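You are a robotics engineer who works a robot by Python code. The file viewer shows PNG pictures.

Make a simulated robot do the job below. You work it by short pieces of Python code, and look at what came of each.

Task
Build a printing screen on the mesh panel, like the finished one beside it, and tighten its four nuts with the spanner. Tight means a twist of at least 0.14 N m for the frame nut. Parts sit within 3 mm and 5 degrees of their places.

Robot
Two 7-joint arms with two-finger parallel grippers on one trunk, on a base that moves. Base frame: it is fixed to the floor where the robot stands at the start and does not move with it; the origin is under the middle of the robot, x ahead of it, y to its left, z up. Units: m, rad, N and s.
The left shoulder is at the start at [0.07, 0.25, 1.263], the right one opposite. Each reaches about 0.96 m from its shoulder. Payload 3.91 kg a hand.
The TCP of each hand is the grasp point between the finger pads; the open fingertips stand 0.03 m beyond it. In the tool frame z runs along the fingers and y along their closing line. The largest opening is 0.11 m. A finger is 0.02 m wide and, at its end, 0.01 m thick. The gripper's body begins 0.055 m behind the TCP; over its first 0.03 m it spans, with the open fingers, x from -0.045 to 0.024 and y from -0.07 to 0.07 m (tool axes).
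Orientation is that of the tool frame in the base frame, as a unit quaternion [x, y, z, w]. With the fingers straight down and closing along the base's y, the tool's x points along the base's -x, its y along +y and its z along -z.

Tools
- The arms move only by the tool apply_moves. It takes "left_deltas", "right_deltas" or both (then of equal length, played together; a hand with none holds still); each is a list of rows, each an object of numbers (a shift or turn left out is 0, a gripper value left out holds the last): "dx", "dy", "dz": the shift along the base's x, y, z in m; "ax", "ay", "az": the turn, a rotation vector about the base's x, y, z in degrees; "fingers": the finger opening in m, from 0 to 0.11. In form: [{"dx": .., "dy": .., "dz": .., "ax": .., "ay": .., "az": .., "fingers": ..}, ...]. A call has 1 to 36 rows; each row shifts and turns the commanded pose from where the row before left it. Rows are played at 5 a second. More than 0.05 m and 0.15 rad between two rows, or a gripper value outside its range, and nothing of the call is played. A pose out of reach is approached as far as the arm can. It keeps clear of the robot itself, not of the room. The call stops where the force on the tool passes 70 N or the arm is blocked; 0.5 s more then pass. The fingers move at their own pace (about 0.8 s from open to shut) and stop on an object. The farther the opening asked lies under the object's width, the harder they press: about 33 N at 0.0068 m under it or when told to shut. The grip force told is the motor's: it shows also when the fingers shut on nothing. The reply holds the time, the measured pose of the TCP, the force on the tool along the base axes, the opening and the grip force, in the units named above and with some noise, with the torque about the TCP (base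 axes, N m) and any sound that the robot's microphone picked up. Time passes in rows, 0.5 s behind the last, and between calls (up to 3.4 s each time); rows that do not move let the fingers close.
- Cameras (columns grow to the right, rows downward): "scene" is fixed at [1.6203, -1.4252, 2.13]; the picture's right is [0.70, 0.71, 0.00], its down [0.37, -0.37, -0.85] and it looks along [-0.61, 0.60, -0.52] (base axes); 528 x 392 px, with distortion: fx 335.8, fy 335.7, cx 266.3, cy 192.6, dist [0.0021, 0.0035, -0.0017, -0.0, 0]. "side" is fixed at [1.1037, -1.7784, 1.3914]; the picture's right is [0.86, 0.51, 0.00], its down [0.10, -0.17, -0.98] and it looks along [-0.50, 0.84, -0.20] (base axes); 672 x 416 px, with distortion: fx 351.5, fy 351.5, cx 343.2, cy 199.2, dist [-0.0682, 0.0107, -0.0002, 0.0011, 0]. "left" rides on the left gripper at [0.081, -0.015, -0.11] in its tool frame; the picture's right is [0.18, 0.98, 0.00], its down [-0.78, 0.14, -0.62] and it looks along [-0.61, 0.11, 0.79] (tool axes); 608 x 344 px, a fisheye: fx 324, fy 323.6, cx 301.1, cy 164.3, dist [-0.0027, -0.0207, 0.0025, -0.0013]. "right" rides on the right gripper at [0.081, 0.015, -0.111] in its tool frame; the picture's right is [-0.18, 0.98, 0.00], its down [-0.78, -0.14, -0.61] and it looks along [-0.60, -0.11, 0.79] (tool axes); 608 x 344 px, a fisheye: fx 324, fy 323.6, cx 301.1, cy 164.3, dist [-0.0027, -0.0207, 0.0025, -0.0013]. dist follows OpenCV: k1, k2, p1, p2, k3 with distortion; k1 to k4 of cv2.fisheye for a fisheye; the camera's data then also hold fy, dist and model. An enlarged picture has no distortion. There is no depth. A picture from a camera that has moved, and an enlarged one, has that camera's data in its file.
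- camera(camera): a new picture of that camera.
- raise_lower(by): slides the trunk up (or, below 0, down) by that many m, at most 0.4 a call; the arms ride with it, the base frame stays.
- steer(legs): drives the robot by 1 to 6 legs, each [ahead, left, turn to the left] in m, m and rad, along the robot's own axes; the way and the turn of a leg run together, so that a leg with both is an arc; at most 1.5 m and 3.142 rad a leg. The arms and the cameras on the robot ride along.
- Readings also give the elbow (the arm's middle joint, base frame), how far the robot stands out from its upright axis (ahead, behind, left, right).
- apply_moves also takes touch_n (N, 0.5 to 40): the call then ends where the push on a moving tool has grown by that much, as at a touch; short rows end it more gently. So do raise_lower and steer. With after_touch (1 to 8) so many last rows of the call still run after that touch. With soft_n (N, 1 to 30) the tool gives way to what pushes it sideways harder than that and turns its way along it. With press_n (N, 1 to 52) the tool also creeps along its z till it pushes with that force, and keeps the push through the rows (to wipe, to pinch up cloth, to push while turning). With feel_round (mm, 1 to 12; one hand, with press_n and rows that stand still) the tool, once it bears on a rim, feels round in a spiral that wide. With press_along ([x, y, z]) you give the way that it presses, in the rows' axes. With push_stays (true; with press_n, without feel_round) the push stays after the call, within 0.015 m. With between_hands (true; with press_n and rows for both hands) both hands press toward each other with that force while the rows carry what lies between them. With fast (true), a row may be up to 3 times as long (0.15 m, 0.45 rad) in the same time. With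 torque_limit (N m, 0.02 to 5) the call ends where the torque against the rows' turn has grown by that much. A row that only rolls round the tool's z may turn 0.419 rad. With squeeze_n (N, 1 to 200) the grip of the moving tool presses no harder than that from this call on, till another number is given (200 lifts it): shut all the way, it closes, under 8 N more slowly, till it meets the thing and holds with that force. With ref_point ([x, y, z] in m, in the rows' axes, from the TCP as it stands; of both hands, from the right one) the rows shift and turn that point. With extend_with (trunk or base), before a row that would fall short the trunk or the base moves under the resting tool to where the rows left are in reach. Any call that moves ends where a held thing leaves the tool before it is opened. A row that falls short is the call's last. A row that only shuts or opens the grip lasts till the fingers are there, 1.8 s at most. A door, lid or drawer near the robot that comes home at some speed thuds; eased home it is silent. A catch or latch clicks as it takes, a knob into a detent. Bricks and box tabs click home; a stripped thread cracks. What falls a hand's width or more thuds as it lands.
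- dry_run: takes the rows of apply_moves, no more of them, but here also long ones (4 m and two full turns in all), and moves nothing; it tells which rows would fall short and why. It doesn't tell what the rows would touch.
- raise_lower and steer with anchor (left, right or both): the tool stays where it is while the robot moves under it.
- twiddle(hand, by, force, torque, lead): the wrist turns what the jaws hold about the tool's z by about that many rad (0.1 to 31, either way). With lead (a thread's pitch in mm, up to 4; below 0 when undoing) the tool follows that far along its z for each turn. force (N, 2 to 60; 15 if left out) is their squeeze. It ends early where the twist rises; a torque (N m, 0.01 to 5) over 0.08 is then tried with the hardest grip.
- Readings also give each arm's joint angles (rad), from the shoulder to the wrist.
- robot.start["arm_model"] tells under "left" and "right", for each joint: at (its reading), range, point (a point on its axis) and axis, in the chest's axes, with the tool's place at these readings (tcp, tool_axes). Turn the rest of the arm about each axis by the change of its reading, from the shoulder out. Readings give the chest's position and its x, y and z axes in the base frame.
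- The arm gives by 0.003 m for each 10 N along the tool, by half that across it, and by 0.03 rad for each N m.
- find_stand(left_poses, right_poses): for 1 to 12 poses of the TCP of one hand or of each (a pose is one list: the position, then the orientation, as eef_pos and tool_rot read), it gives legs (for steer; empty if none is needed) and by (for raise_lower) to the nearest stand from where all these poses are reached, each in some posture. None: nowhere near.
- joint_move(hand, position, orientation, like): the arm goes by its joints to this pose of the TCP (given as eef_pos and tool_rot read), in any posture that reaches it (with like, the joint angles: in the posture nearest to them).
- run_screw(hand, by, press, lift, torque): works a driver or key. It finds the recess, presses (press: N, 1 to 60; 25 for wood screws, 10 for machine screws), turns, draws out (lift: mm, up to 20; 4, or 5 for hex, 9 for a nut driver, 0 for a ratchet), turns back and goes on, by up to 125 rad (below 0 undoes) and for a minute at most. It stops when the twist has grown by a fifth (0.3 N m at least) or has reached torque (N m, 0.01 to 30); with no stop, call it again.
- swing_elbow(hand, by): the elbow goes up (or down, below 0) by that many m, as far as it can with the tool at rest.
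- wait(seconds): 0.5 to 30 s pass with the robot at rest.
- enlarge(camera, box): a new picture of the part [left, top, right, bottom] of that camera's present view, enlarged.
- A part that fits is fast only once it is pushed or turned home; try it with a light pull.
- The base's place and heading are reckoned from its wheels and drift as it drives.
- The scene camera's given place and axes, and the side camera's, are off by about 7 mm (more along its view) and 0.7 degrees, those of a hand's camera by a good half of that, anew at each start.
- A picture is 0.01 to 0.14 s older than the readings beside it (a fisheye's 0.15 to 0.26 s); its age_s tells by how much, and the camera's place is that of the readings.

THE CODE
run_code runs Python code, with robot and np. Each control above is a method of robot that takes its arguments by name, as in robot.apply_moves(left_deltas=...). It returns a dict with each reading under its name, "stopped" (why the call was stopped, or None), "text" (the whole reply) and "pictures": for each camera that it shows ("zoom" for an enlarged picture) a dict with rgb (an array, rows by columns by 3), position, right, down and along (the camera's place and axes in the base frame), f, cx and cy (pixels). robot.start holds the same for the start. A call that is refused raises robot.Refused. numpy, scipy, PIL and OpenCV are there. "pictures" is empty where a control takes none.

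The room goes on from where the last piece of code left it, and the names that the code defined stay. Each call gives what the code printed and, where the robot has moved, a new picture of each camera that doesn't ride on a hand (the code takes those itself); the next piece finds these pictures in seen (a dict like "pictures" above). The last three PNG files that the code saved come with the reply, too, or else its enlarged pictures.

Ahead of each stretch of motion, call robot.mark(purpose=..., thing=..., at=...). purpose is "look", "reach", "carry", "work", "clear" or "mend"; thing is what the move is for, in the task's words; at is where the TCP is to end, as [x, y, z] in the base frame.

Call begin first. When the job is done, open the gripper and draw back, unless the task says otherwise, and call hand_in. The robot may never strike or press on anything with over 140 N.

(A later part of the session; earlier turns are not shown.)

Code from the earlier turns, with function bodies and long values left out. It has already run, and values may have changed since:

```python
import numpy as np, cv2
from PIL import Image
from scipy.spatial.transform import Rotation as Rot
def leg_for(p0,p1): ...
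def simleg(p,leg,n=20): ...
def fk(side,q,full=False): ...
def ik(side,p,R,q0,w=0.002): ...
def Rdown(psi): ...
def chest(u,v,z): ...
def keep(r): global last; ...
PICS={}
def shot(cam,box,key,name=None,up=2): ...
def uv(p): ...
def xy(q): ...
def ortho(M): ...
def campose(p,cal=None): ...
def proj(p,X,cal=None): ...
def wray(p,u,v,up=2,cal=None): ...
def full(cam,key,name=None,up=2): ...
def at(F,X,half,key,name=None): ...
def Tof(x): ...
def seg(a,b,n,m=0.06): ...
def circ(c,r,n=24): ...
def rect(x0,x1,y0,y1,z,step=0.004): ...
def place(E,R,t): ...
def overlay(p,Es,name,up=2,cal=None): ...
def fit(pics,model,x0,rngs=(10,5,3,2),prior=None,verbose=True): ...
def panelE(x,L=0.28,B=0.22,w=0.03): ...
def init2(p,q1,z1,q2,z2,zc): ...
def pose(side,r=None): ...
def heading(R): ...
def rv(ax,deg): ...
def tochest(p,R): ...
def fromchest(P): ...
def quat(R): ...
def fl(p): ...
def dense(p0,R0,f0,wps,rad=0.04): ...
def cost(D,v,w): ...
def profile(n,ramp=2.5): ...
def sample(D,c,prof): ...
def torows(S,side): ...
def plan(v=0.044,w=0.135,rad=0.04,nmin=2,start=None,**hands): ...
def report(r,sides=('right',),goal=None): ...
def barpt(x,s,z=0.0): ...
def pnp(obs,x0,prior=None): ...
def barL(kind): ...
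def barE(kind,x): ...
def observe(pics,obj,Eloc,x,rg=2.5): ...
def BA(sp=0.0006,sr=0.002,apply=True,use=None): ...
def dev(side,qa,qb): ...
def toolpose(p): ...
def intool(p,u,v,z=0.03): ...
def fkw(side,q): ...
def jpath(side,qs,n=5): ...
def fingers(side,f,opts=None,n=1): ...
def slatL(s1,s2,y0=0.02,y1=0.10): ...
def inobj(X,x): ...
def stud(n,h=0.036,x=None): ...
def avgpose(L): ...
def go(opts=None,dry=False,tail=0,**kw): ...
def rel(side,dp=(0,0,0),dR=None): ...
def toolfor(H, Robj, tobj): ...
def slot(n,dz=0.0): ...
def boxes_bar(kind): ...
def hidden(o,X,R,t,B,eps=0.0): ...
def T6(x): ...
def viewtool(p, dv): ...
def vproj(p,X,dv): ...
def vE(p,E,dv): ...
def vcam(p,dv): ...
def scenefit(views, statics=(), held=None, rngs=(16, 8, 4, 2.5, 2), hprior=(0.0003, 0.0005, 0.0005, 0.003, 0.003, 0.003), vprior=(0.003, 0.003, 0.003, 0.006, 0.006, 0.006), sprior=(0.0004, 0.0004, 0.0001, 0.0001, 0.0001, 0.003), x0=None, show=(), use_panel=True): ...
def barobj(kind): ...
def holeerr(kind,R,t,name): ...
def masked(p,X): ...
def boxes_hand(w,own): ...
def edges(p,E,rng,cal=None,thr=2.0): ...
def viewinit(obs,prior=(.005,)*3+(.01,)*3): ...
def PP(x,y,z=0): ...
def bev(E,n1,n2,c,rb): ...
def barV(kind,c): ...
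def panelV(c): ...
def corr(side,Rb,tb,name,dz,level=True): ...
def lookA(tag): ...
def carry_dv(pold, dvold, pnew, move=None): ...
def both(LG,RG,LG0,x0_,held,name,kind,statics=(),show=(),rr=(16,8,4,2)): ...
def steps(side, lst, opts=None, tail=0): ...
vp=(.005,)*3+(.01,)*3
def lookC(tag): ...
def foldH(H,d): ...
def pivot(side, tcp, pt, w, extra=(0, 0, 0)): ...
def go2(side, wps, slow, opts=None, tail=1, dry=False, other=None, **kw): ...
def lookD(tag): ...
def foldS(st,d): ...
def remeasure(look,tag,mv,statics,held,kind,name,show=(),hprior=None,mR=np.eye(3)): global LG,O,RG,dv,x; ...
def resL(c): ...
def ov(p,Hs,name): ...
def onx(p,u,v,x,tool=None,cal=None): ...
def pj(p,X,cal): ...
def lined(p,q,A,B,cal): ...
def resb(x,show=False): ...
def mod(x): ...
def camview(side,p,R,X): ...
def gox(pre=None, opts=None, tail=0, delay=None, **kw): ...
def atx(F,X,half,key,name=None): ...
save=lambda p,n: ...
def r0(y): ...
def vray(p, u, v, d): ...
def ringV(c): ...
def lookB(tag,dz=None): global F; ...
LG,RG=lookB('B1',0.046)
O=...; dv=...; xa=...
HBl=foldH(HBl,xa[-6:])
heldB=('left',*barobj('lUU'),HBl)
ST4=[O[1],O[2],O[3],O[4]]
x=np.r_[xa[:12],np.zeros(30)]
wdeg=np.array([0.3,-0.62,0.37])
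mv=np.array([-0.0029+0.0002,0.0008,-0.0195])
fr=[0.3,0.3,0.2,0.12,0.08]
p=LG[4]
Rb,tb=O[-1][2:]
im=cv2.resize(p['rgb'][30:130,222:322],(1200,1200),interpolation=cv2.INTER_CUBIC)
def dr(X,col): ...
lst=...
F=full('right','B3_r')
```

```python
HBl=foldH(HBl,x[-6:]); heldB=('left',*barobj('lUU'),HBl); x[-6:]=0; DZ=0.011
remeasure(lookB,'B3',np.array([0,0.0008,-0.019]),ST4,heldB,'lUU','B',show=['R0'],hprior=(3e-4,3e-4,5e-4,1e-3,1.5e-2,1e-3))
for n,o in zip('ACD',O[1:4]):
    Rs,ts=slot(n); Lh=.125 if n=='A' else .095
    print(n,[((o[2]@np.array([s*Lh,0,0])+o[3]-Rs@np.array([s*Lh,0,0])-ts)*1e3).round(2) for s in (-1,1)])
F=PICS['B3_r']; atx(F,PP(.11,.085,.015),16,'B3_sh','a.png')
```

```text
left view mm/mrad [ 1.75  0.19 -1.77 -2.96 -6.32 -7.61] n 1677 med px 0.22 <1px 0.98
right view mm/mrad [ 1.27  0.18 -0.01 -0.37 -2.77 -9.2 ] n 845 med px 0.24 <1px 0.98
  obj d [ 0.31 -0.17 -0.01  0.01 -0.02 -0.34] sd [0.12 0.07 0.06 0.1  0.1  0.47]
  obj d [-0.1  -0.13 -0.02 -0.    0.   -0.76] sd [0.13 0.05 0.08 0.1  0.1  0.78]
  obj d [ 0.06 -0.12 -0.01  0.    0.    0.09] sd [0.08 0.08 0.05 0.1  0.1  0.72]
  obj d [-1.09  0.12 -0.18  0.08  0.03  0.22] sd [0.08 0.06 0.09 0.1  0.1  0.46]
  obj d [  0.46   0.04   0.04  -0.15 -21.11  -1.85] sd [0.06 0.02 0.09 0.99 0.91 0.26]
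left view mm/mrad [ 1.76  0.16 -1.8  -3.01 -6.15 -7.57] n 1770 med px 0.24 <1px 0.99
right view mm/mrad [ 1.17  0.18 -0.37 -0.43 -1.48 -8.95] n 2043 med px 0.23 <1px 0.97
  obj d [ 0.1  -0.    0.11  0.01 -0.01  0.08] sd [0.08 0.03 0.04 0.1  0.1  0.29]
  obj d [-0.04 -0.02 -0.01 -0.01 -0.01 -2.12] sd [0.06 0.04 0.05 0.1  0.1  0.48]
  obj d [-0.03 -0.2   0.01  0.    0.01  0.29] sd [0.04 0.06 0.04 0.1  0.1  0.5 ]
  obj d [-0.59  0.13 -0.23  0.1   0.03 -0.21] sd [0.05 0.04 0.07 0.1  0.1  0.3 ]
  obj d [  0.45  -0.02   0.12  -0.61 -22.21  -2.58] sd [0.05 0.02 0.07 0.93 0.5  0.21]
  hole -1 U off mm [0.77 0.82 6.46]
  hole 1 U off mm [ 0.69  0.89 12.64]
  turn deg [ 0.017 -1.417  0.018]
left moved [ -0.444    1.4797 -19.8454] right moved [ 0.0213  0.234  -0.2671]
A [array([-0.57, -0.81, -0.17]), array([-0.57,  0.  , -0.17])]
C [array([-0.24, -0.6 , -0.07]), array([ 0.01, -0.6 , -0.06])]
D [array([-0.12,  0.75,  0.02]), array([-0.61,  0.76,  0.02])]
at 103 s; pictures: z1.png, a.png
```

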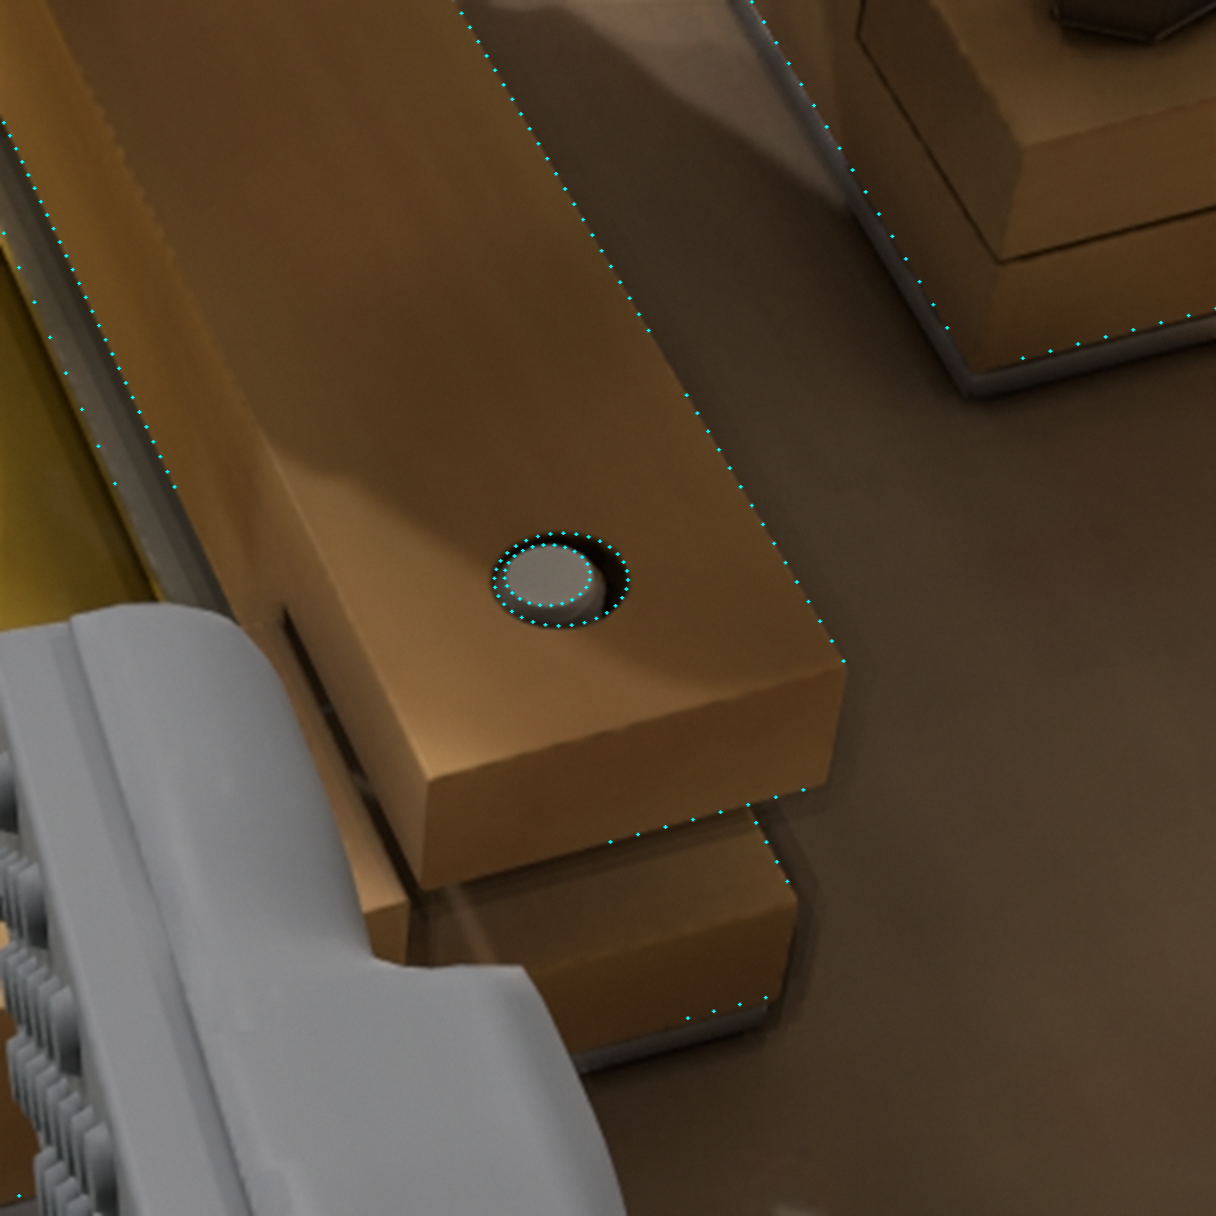

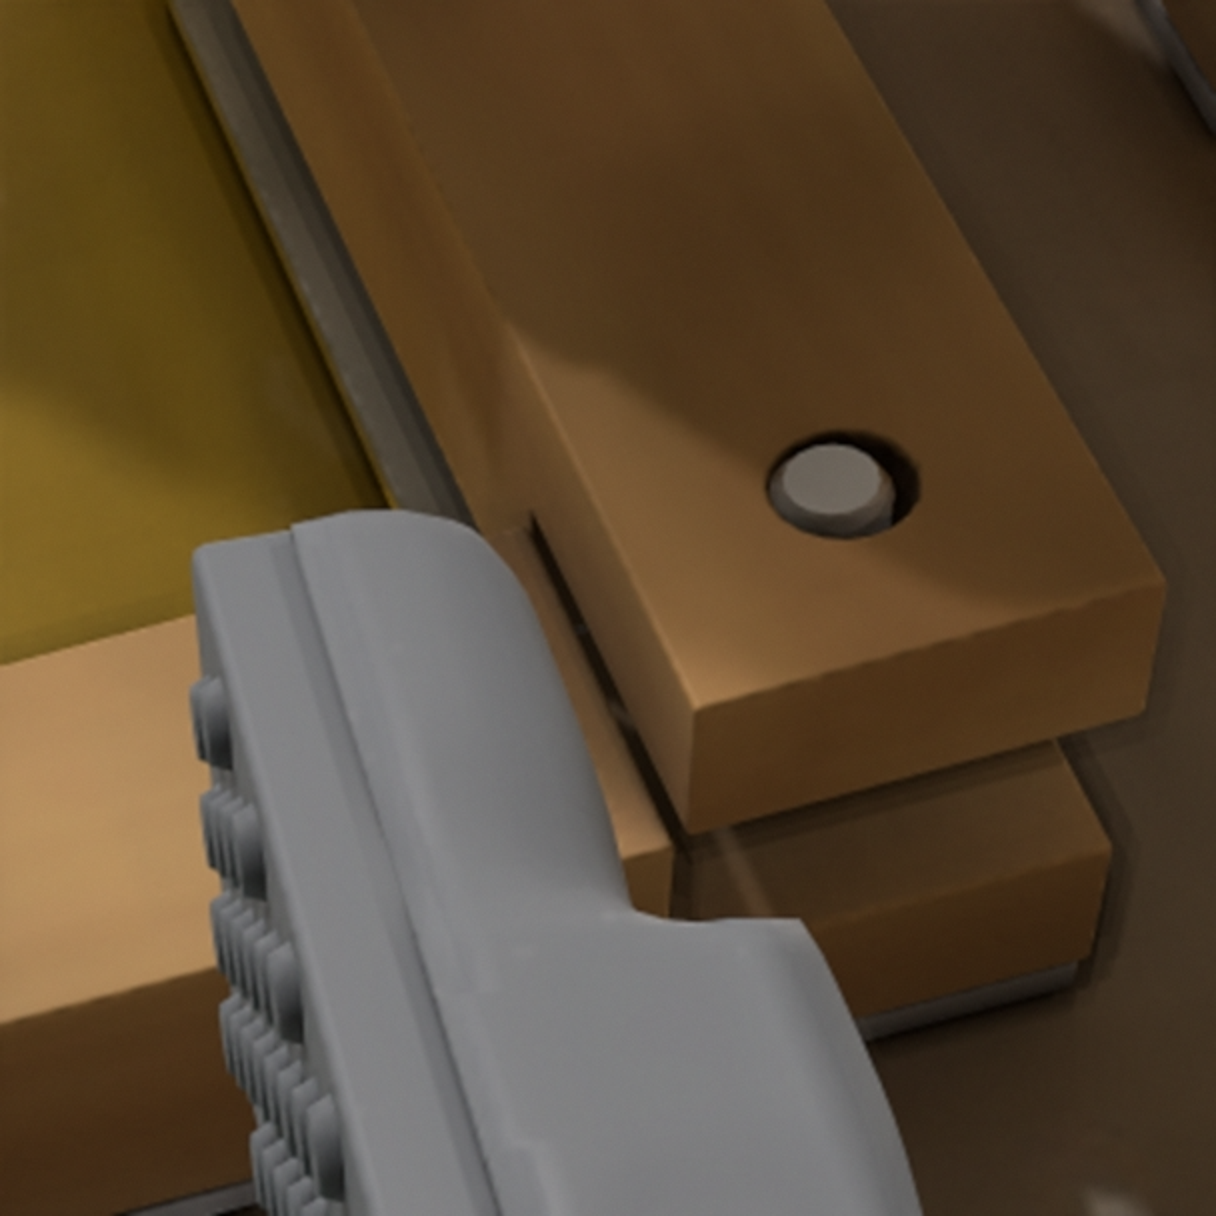

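```python
robot.mark(purpose='mend',thing='back long bar, shoulder eased off the short bar and seated',at=fl(pose('left')[0]+[-0.001,0,-0.0085]))
lst=[(-0.0006,-0.0003,0.0005),(-0.0006,-0.0002,0.0003,(0,0.2,0)),(0,0,0,(0,0.2,0)),(0,0,-0.001,(0,0.3,0)),(0,0,-0.0015,(0,0.3,0)),(0,0,-0.002,(0,0.3,0)),(0,0,-0.002),(0,0,-0.0015),(0,0,-0.001)]
print(sum(s[2] for s in lst))
r=steps('left',lst,opts=dict(touch_n=3),tail=2)
F=full('right','B4_r'); atx(F,stud('FR',.024),36,'B4_FR','a.png'); shot('left',[100,0,600,8],'B4_l5','c.png')
```

```text
-0.0082
left [0.7513 0.1638 0.8893] hd -179.59 zax [ 0.0003  0.002  -1.    ] F [ 0.4 -0.4  1. ] T [-0.01 -0.07  0.04] w 0.0292 g 32.3  err mm [-1.6557 -0.043   7.7   ] deg [-0.1633 -0.8152  0.2293] 
   q [1.038, 0.108, -1.225, 1.251, 0.977, -1.637, -0.55] elb [ 0.4408 -0.049   1.0673]
  t 105.1 chest z 1.2637 {'stopped': "stopped in row 6 (left hand): the force on the tool changed by as much as was asked; the commanded pose now lies on the row's line, as far along as the tool got", "left joints allow a turn about the tool's z of": [2.443, -4.014], 'stopped in row 6 (left hand)': "the force on the tool changed by as much as was asked; the commanded pose now lies on the row's line, as far along as the tool got"}
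at 105 s; pictures: scene, side, a.png, c.png
```

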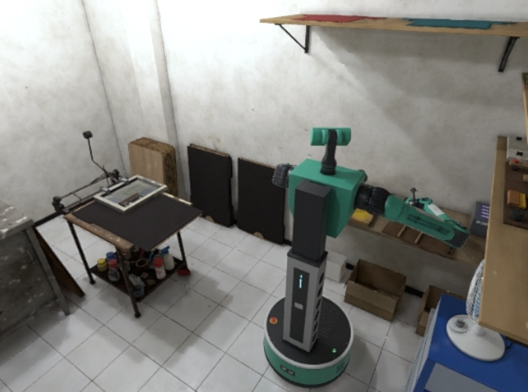

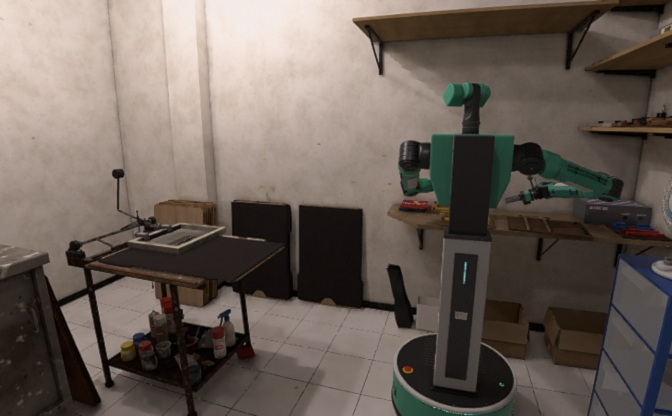

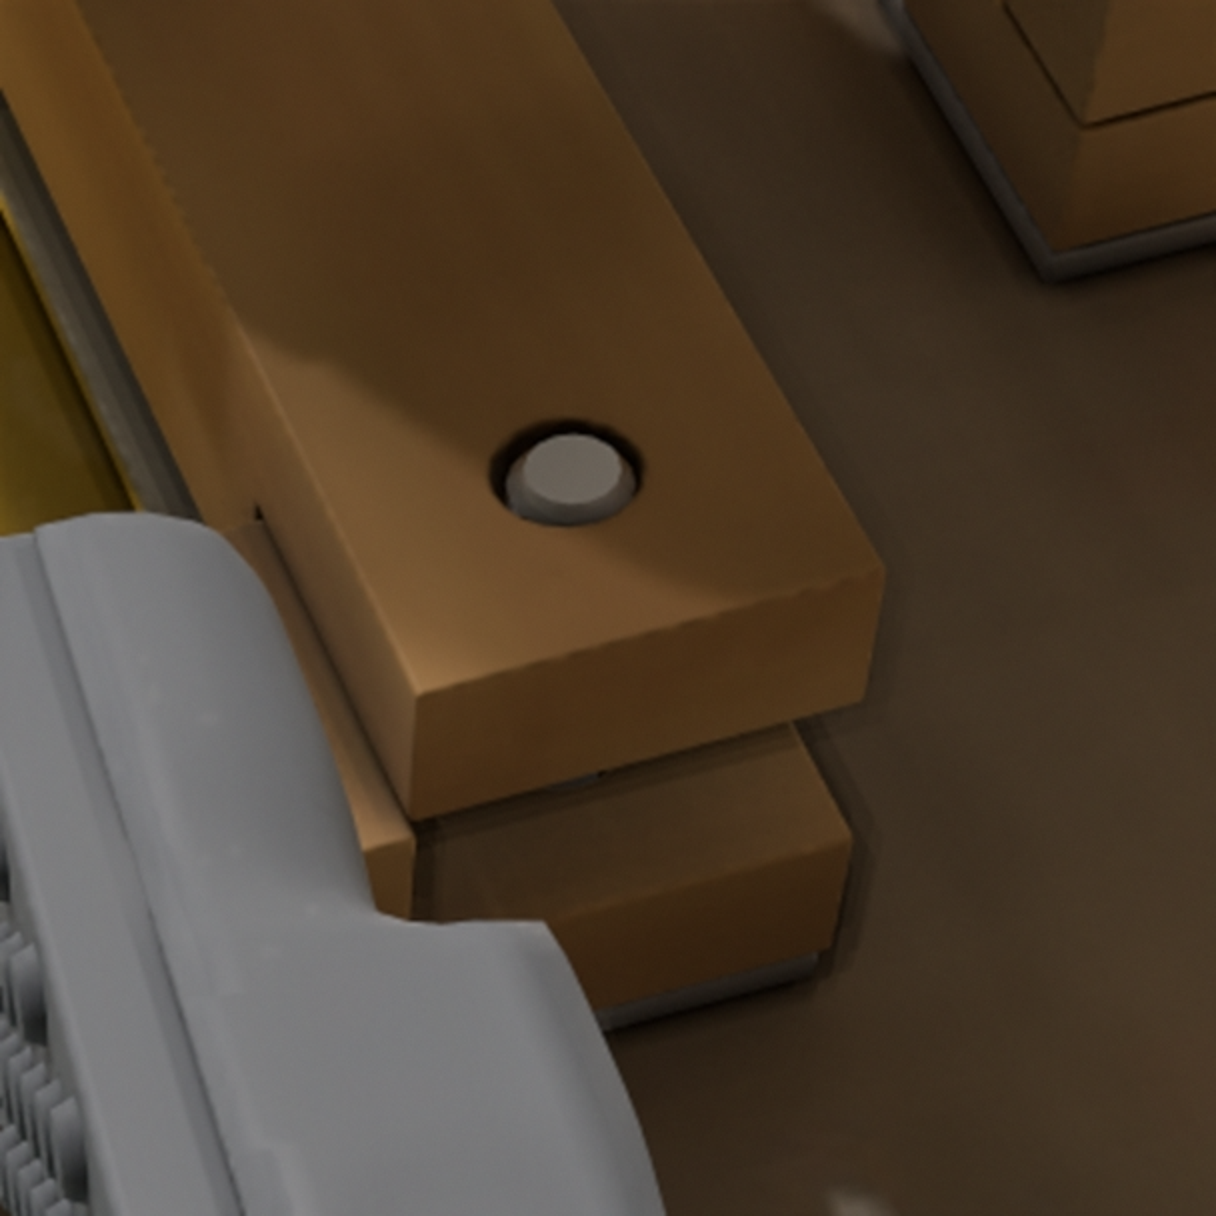

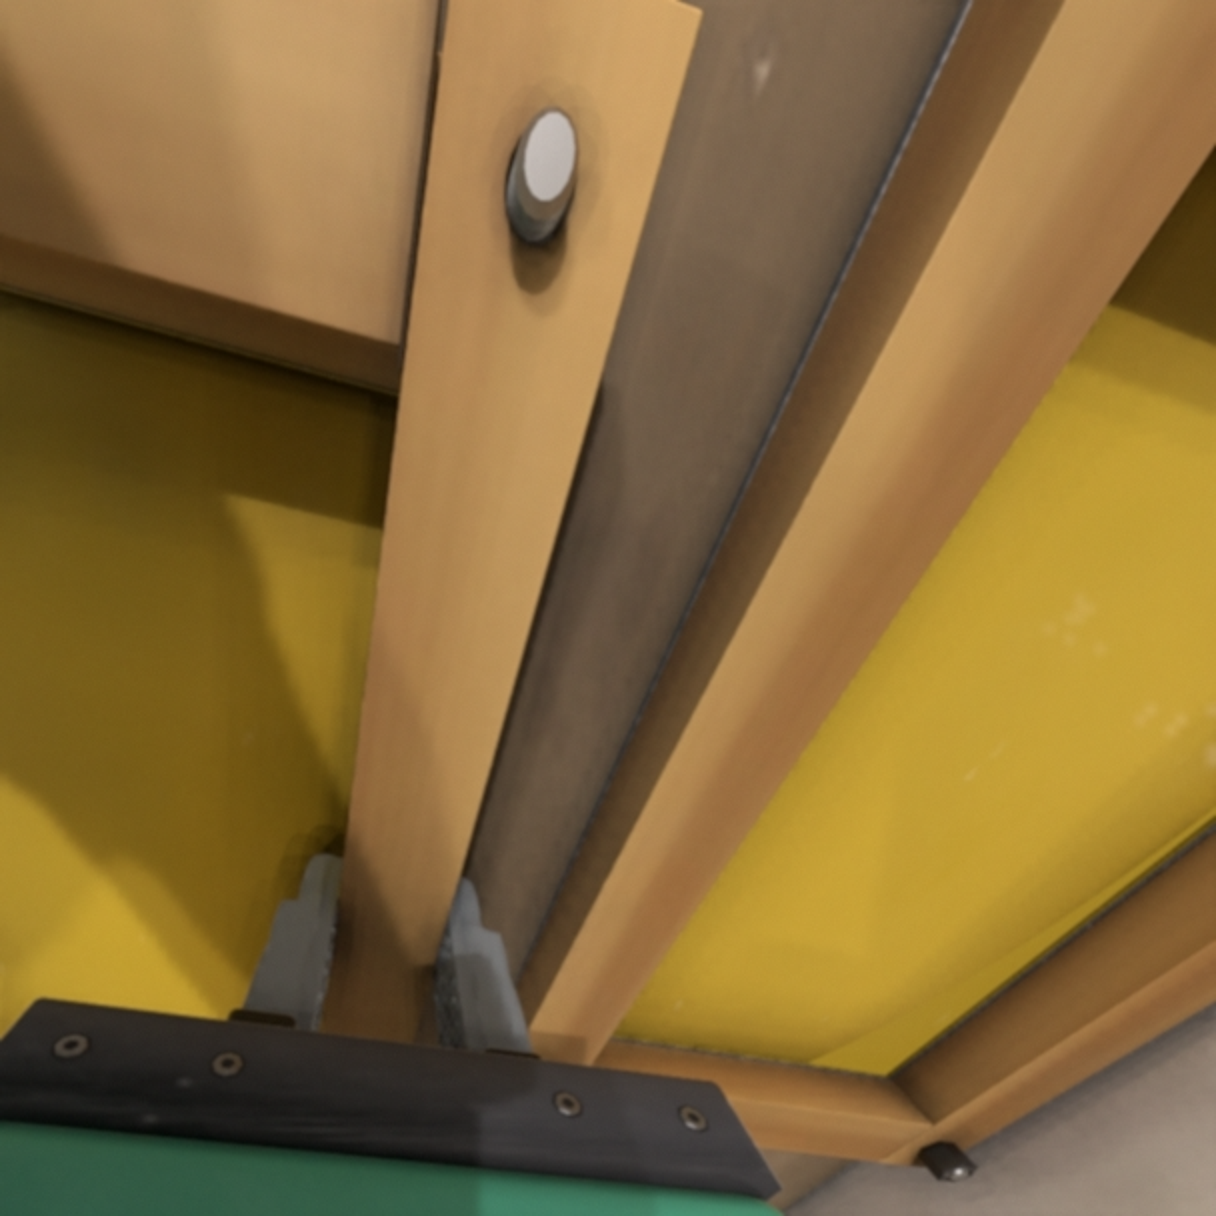

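```python
HBl=foldH(HBl,x[-6:]); heldB=('left',*barobj('lUU'),HBl); x[-6:]=0; DZ=0.011; ST4=[O[1],O[2],O[3],O[4]]
def remB(tag,mv,show=('R0',)):
    global LG,RG,x,dv,O,HBl,heldB,ST4
    # the finished screen stands still while the panel may slide: leave it looser
    remeasure(lookB,tag,np.array(mv),ST4[:3],heldB,'lUU','B',show=[],hprior=(3e-4,3e-4,5e-4,1e-3,1.5e-2,1e-3))
    x0=np.r_[x[:30],np.zeros(6),x[-6:]]
    for it in range(2):
        x0,dv,O=scenefit({'left':LG,'right':RG},ST4,held=heldB,x0=x0,rngs=(8,4,2) if it==0 else (3,2),hprior=(3e-4,3e-4,5e-4,1e-3,1.5e-2,1e-3),vprior=vp,sprior=(4e-4,4e-4,1e-4,1e-4,1e-4,3e-3),show=[RG[0]] if it else [])
        ST4[3]=O[4]; x0[30:36]=0
    x=x0; holeerr('lUU',*O[-1][2:],'B')
    for n,o in zip('ACD',O[1:4]):
        Rs,ts=slot(n); Lh=.125 if n=='A' else .095
        print(n,[((o[2]@np.array([s*Lh,0,0])+o[3]-Rs@np.array([s*Lh,0,0])-ts)*1e3).round(2) for s in (-1,1)])
    HBl=foldH(HBl,x[-6:]); heldB=('left',*barobj('lUU'),HBl); x[-6:]=0
remB('B4',[-0.001,-0.001,0])
```

```text
left view mm/mrad [  2.58   0.7   -4.    -7.29  -4.98 -12.09] n 1100 med px 0.19 <1px 0.98
right view mm/mrad [  1.84  -0.19  -0.14  -1.82  -3.56 -12.13] n 705 med px 0.2 <1px 0.99
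  obj d [ 0.14 -0.11 -0.04  0.   -0.01 -0.02] sd [0.14 0.07 0.06 0.1  0.1  0.5 ]
  obj d [-0.02 -0.41 -0.02 -0.   -0.    0.45] sd [0.14 0.06 0.09 0.1  0.1  0.47]
  obj d [ 0.18  0.04 -0.02  0.   -0.01 -0.64] sd [0.07 0.08 0.05 0.1  0.1  0.74]
  obj d [ -0.45   0.     0.22  -0.09 -12.93  -0.36] sd [0.06 0.02 0.09 0.99 1.01 0.27]
left view mm/mrad [  2.77   0.65  -3.52  -4.53  -4.72 -12.37] n 1102 med px 0.2 <1px 0.98
right view mm/mrad [  2.04  -0.38  -0.41  -0.51  -1.63 -12.24] n 1272 med px 0.23 <1px 0.95
  obj d [ 0.07  0.02 -0.    0.   -0.01  0.16] sd [0.09 0.04 0.04 0.1  0.1  0.28]
  obj d [ 0.12 -0.54  0.1  -0.01 -0.01  0.68] sd [0.06 0.05 0.06 0.1  0.1  0.45]
  obj d [ 0.06  0.01 -0.02  0.   -0.   -0.64] sd [0.04 0.06 0.04 0.1  0.1  0.53]
  obj d [ -0.36  -0.01   0.27  -0.63 -11.36  -0.11] sd [0.05 0.02 0.08 0.94 0.61 0.22]
  hole -1 U off mm [-0.86  0.28  5.29]
  hole 1 U off mm [-0.94  0.25 11.42]
  turn deg [-0.399 -1.405 -0.011]
left moved [-1.1082 -0.4953 -1.4236] right moved [ 0.6665 -0.6059 -0.0551]
left view mm/mrad [  3.01   0.5   -3.07  -1.9   -4.27 -12.93] n 1715 med px 0.19 <1px 0.97
right view mm/mrad [  1.95  -0.22  -0.38  -0.57  -1.89 -11.2 ] n 1987 med px 0.25 <1px 0.96
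  obj d [ 0.22 -0.06 -0.01  0.   -0.01  1.03] sd [0.1  0.04 0.04 0.1  0.1  0.3 ]
  obj d [-0.05 -0.69  0.12 -0.01 -0.01  0.81] sd [0.06 0.04 0.06 0.1  0.1  0.49]
  obj d [ 0.03 -0.03 -0.04  0.    0.   -0.11] sd [0.04 0.06 0.04 0.1  0.1  0.58]
  obj d [ 0.84  0.43 -0.3   0.07  0.05 -2.74] sd [0.06 0.05 0.07 0.1  0.1  0.33]
  obj d [ -0.48   0.03   0.03  -0.79 -12.52  -0.07] sd [0.05 0.02 0.07 0.95 0.49 0.2 ]
left view mm/mrad [  2.99   0.53  -3.12  -2.23  -4.32 -12.93] n 1738 med px 0.18 <1px 0.98
right view mm/mrad [  1.92  -0.22  -0.39  -0.99  -1.95 -11.71] n 2009 med px 0.24 <1px 0.96
  obj d [ 0.17  0.    0.02  0.   -0.01  0.58] sd [0.1  0.04 0.04 0.1  0.1  0.29]
  obj d [ 0.07 -0.67  0.11 -0.   -0.01  0.74] sd [0.06 0.04 0.05 0.1  0.1  0.49]
  obj d [ 0.04 -0.04 -0.03  0.    0.   -0.8 ] sd [0.04 0.06 0.04 0.1  0.1  0.58]
  obj d [ 0.06  0.11 -0.19  0.06  0.03  0.  ] sd [0.06 0.04 0.07 0.1  0.1  0.32]
  obj d [ -0.46   0.03   0.05  -0.78 -12.17  -0.02] sd [0.05 0.02 0.07 0.95 0.48 0.2 ]
  hole -1 U off mm [-0.75  0.29  5.41]
  hole 1 U off mm [-0.83  0.14 11.66]
  turn deg [-0.276 -1.429 -0.039]
A [array([-0.4 , -0.88, -0.16]), array([-0.4 ,  0.08, -0.15])]
C [array([ 0.49, -0.54,  0.05]), array([ 0.6 , -0.54,  0.05])]
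D [array([-0.08,  0.71, -0.  ]), array([-0.73,  0.71, -0.01])]
at 105 s; pictures: z1.png
```

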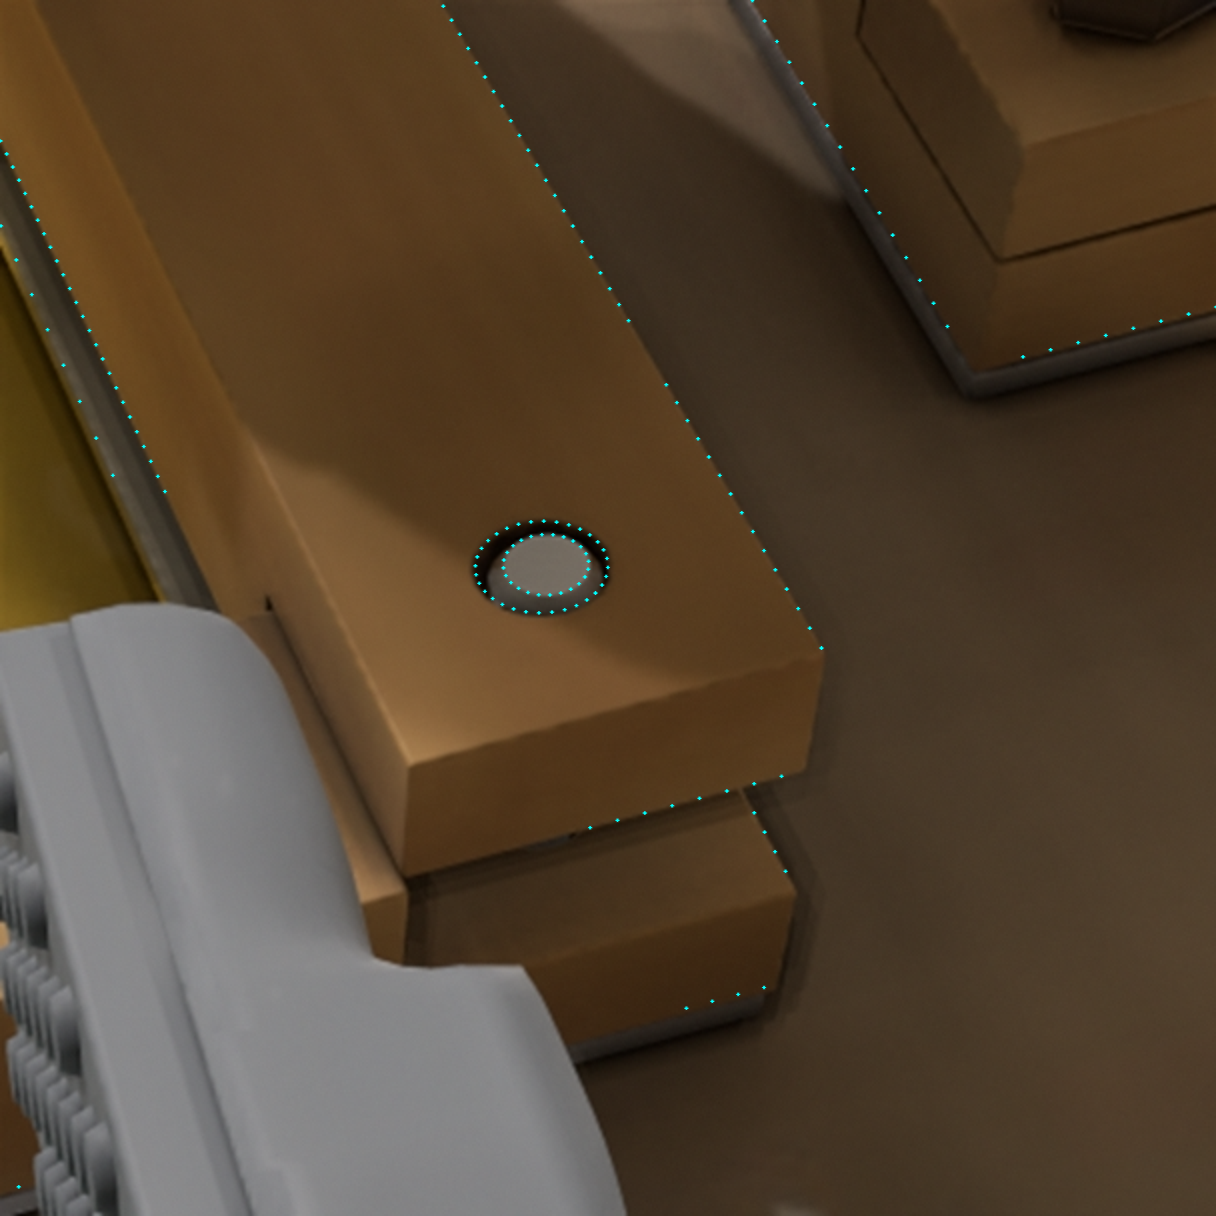

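```python
lst=[(0.0001,0.0005,0.0004),(0.0001,0.0003,0,(0.1,0,0.1)),(0,0,0),(0,0,-0.001,(0,0.3,0)),(0,0,-0.0015,(0,0.4,0)),(0,0,-0.002,(0,0.4,0)),(0,0,-0.0015,(0,0.2,0)),(0,0,-0.001),(0,0,-0.0006)]
print(sum(s[2] for s in lst))
r=steps('left',lst,opts=dict(touch_n=3),tail=2)
F=full('right','B5_r'); atx(F,stud('FR',.024),36,'B5_FR','a.png'); shot('left',[100,0,600,8],'B5_l5','c.png')
```

```text
-0.0072
left [0.7513 0.1638 0.8876] hd -179.7 zax [-0.0148  0.0101 -0.9998] F [-1.  -0.3 -0.5] T [-0.01 -0.06  0.1 ] w 0.0292 g 33.1  err mm [-0.2 -0.8  5.5] deg [ 0.3603 -0.4368 -0.2159] 
   q [1.04, 0.105, -1.234, 1.248, 0.967, -1.641, -0.546] elb [ 0.4429 -0.0479  1.068 ]
  t 107.0 chest z 1.2637 {'stopped': "stopped in row 7 (left hand): the force on the tool changed by as much as was asked; the commanded pose now lies on the row's line, as far along as the tool got", "left joints allow a turn about the tool's z of": [2.443, -4.014], 'stopped in row 7 (left hand)': "the force on the tool changed by as much as was asked; the commanded pose now lies on the row's line, as far along as the tool got"}
at 107 s; pictures: scene, side, a.png, c.png
```

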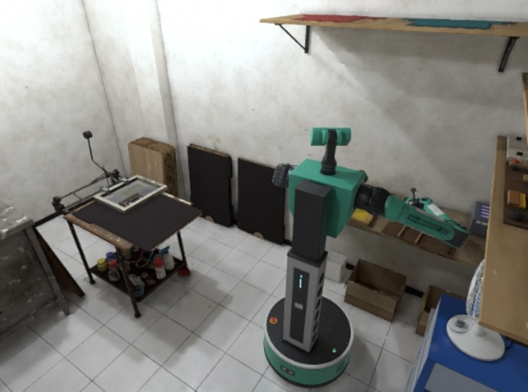

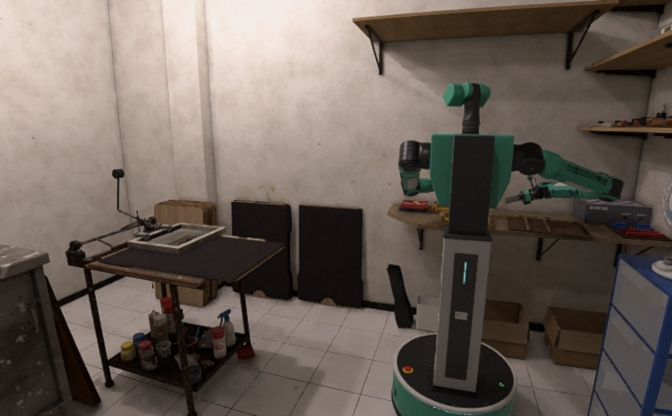

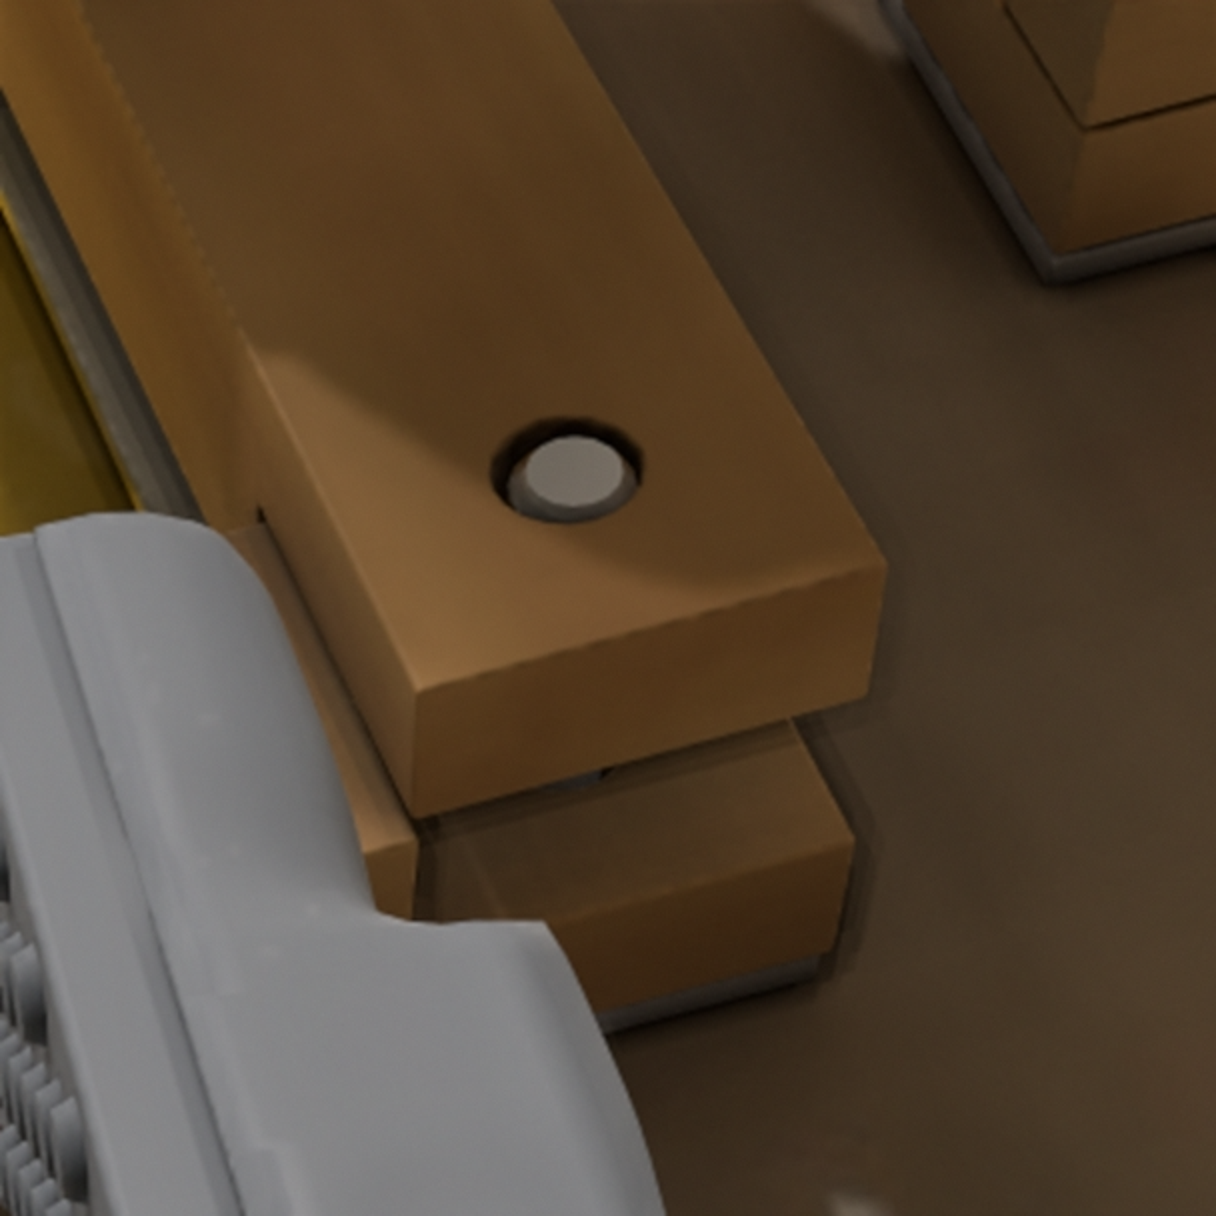

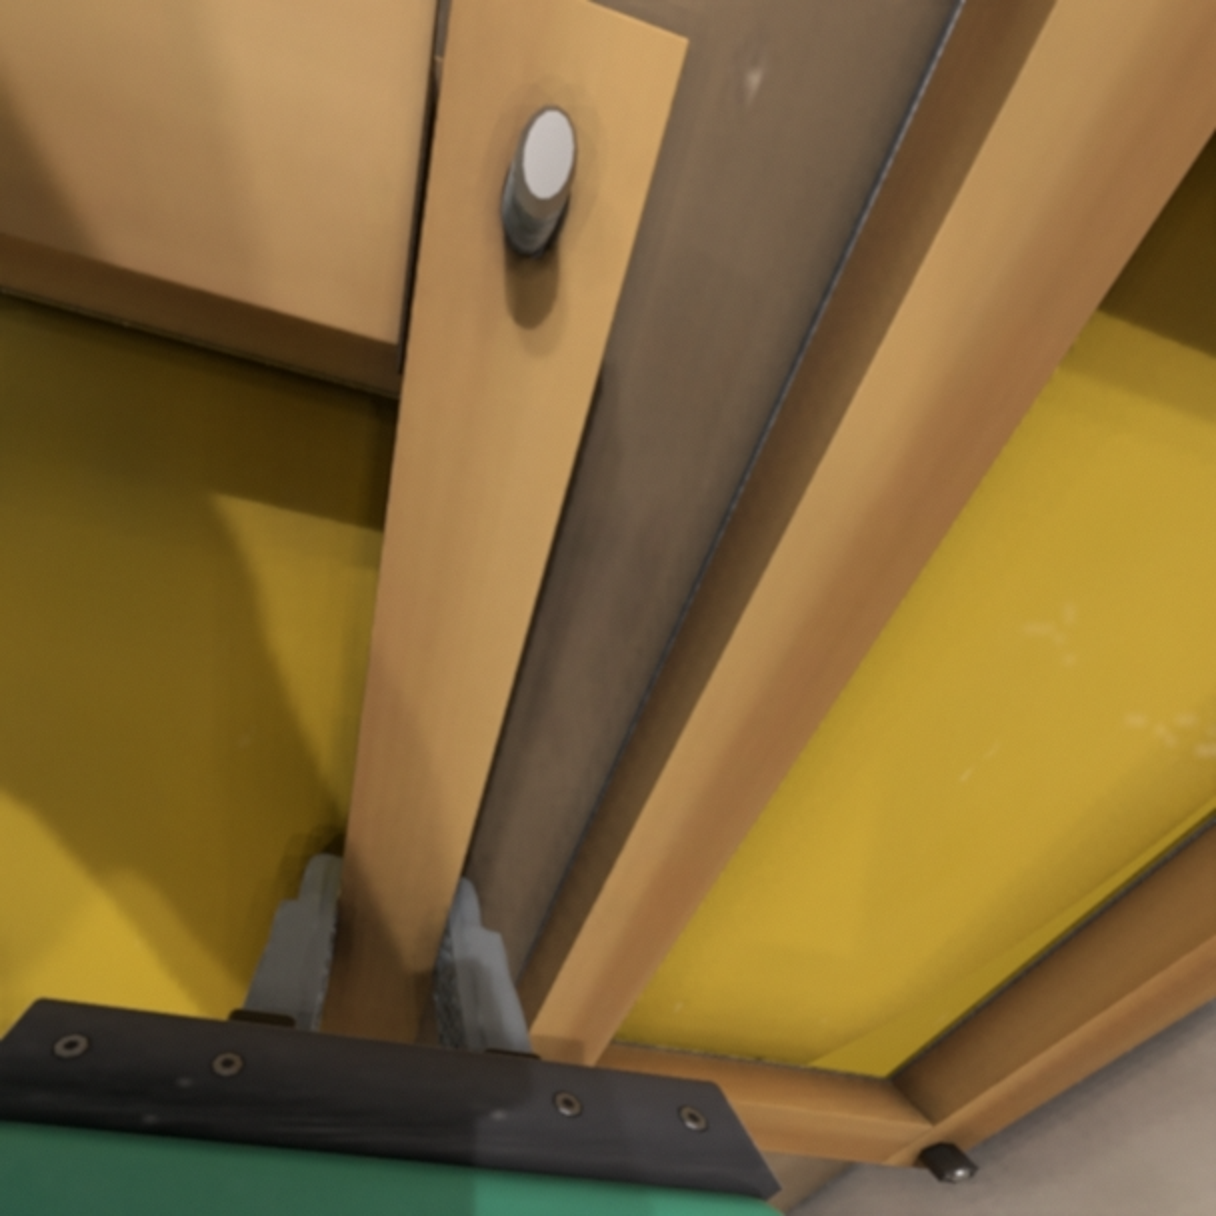

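```python
tcp=pose('left')[0]; pt=tcp+np.array([0.115,0,-0.014]); lst=[]
for k in range(4):
    s_,tcp=pivot('left',tcp,pt,(-0.08,0.42,0.0),extra=(0,0.00045,0.0001)); pt=pt+np.array([0,0.00045,0.0001]); s_=(s_[0],s_[1],s_[2],(-0.08,0.42,0.06)); lst.append(s_)
print(np.sum([s[:3] for s in lst],0)*1e3)
r=steps('left',lst,tail=2)
F=full('right','B6_r'); atx(F,stud('FR',.024),36,'B6_FR','a.png'); shot('left',[100,0,600,8],'B6_l5','c.png')
```

```text
[0.4599 1.8876 3.7652]
left [0.7503 0.1665 0.89  ] hd -179.7 zax [-0.0543  0.0013 -0.9985] F [ 0.3 -1.9  0.5] T [-0.02 -0.    0.08] w 0.0292 g 33.0  err mm [-1.4694  0.7884 -1.3652] deg [-0.1856  0.5841 -0.2238] 
   q [1.056, 0.087, -1.246, 1.223, 0.963, -1.669, -0.545] elb [ 0.4505 -0.0437  1.0726]
  t 108.3 chest z 1.2638 {'stopped': None, 'left_mean force': [0.18, -1.16, 0.3], 'right_mean force': [0.42, 0.13, 0.3], "left joints allow a turn about the tool's z of": [2.443, -4.014]}
at 108 s; pictures: scene, side, a.png, c.png
```

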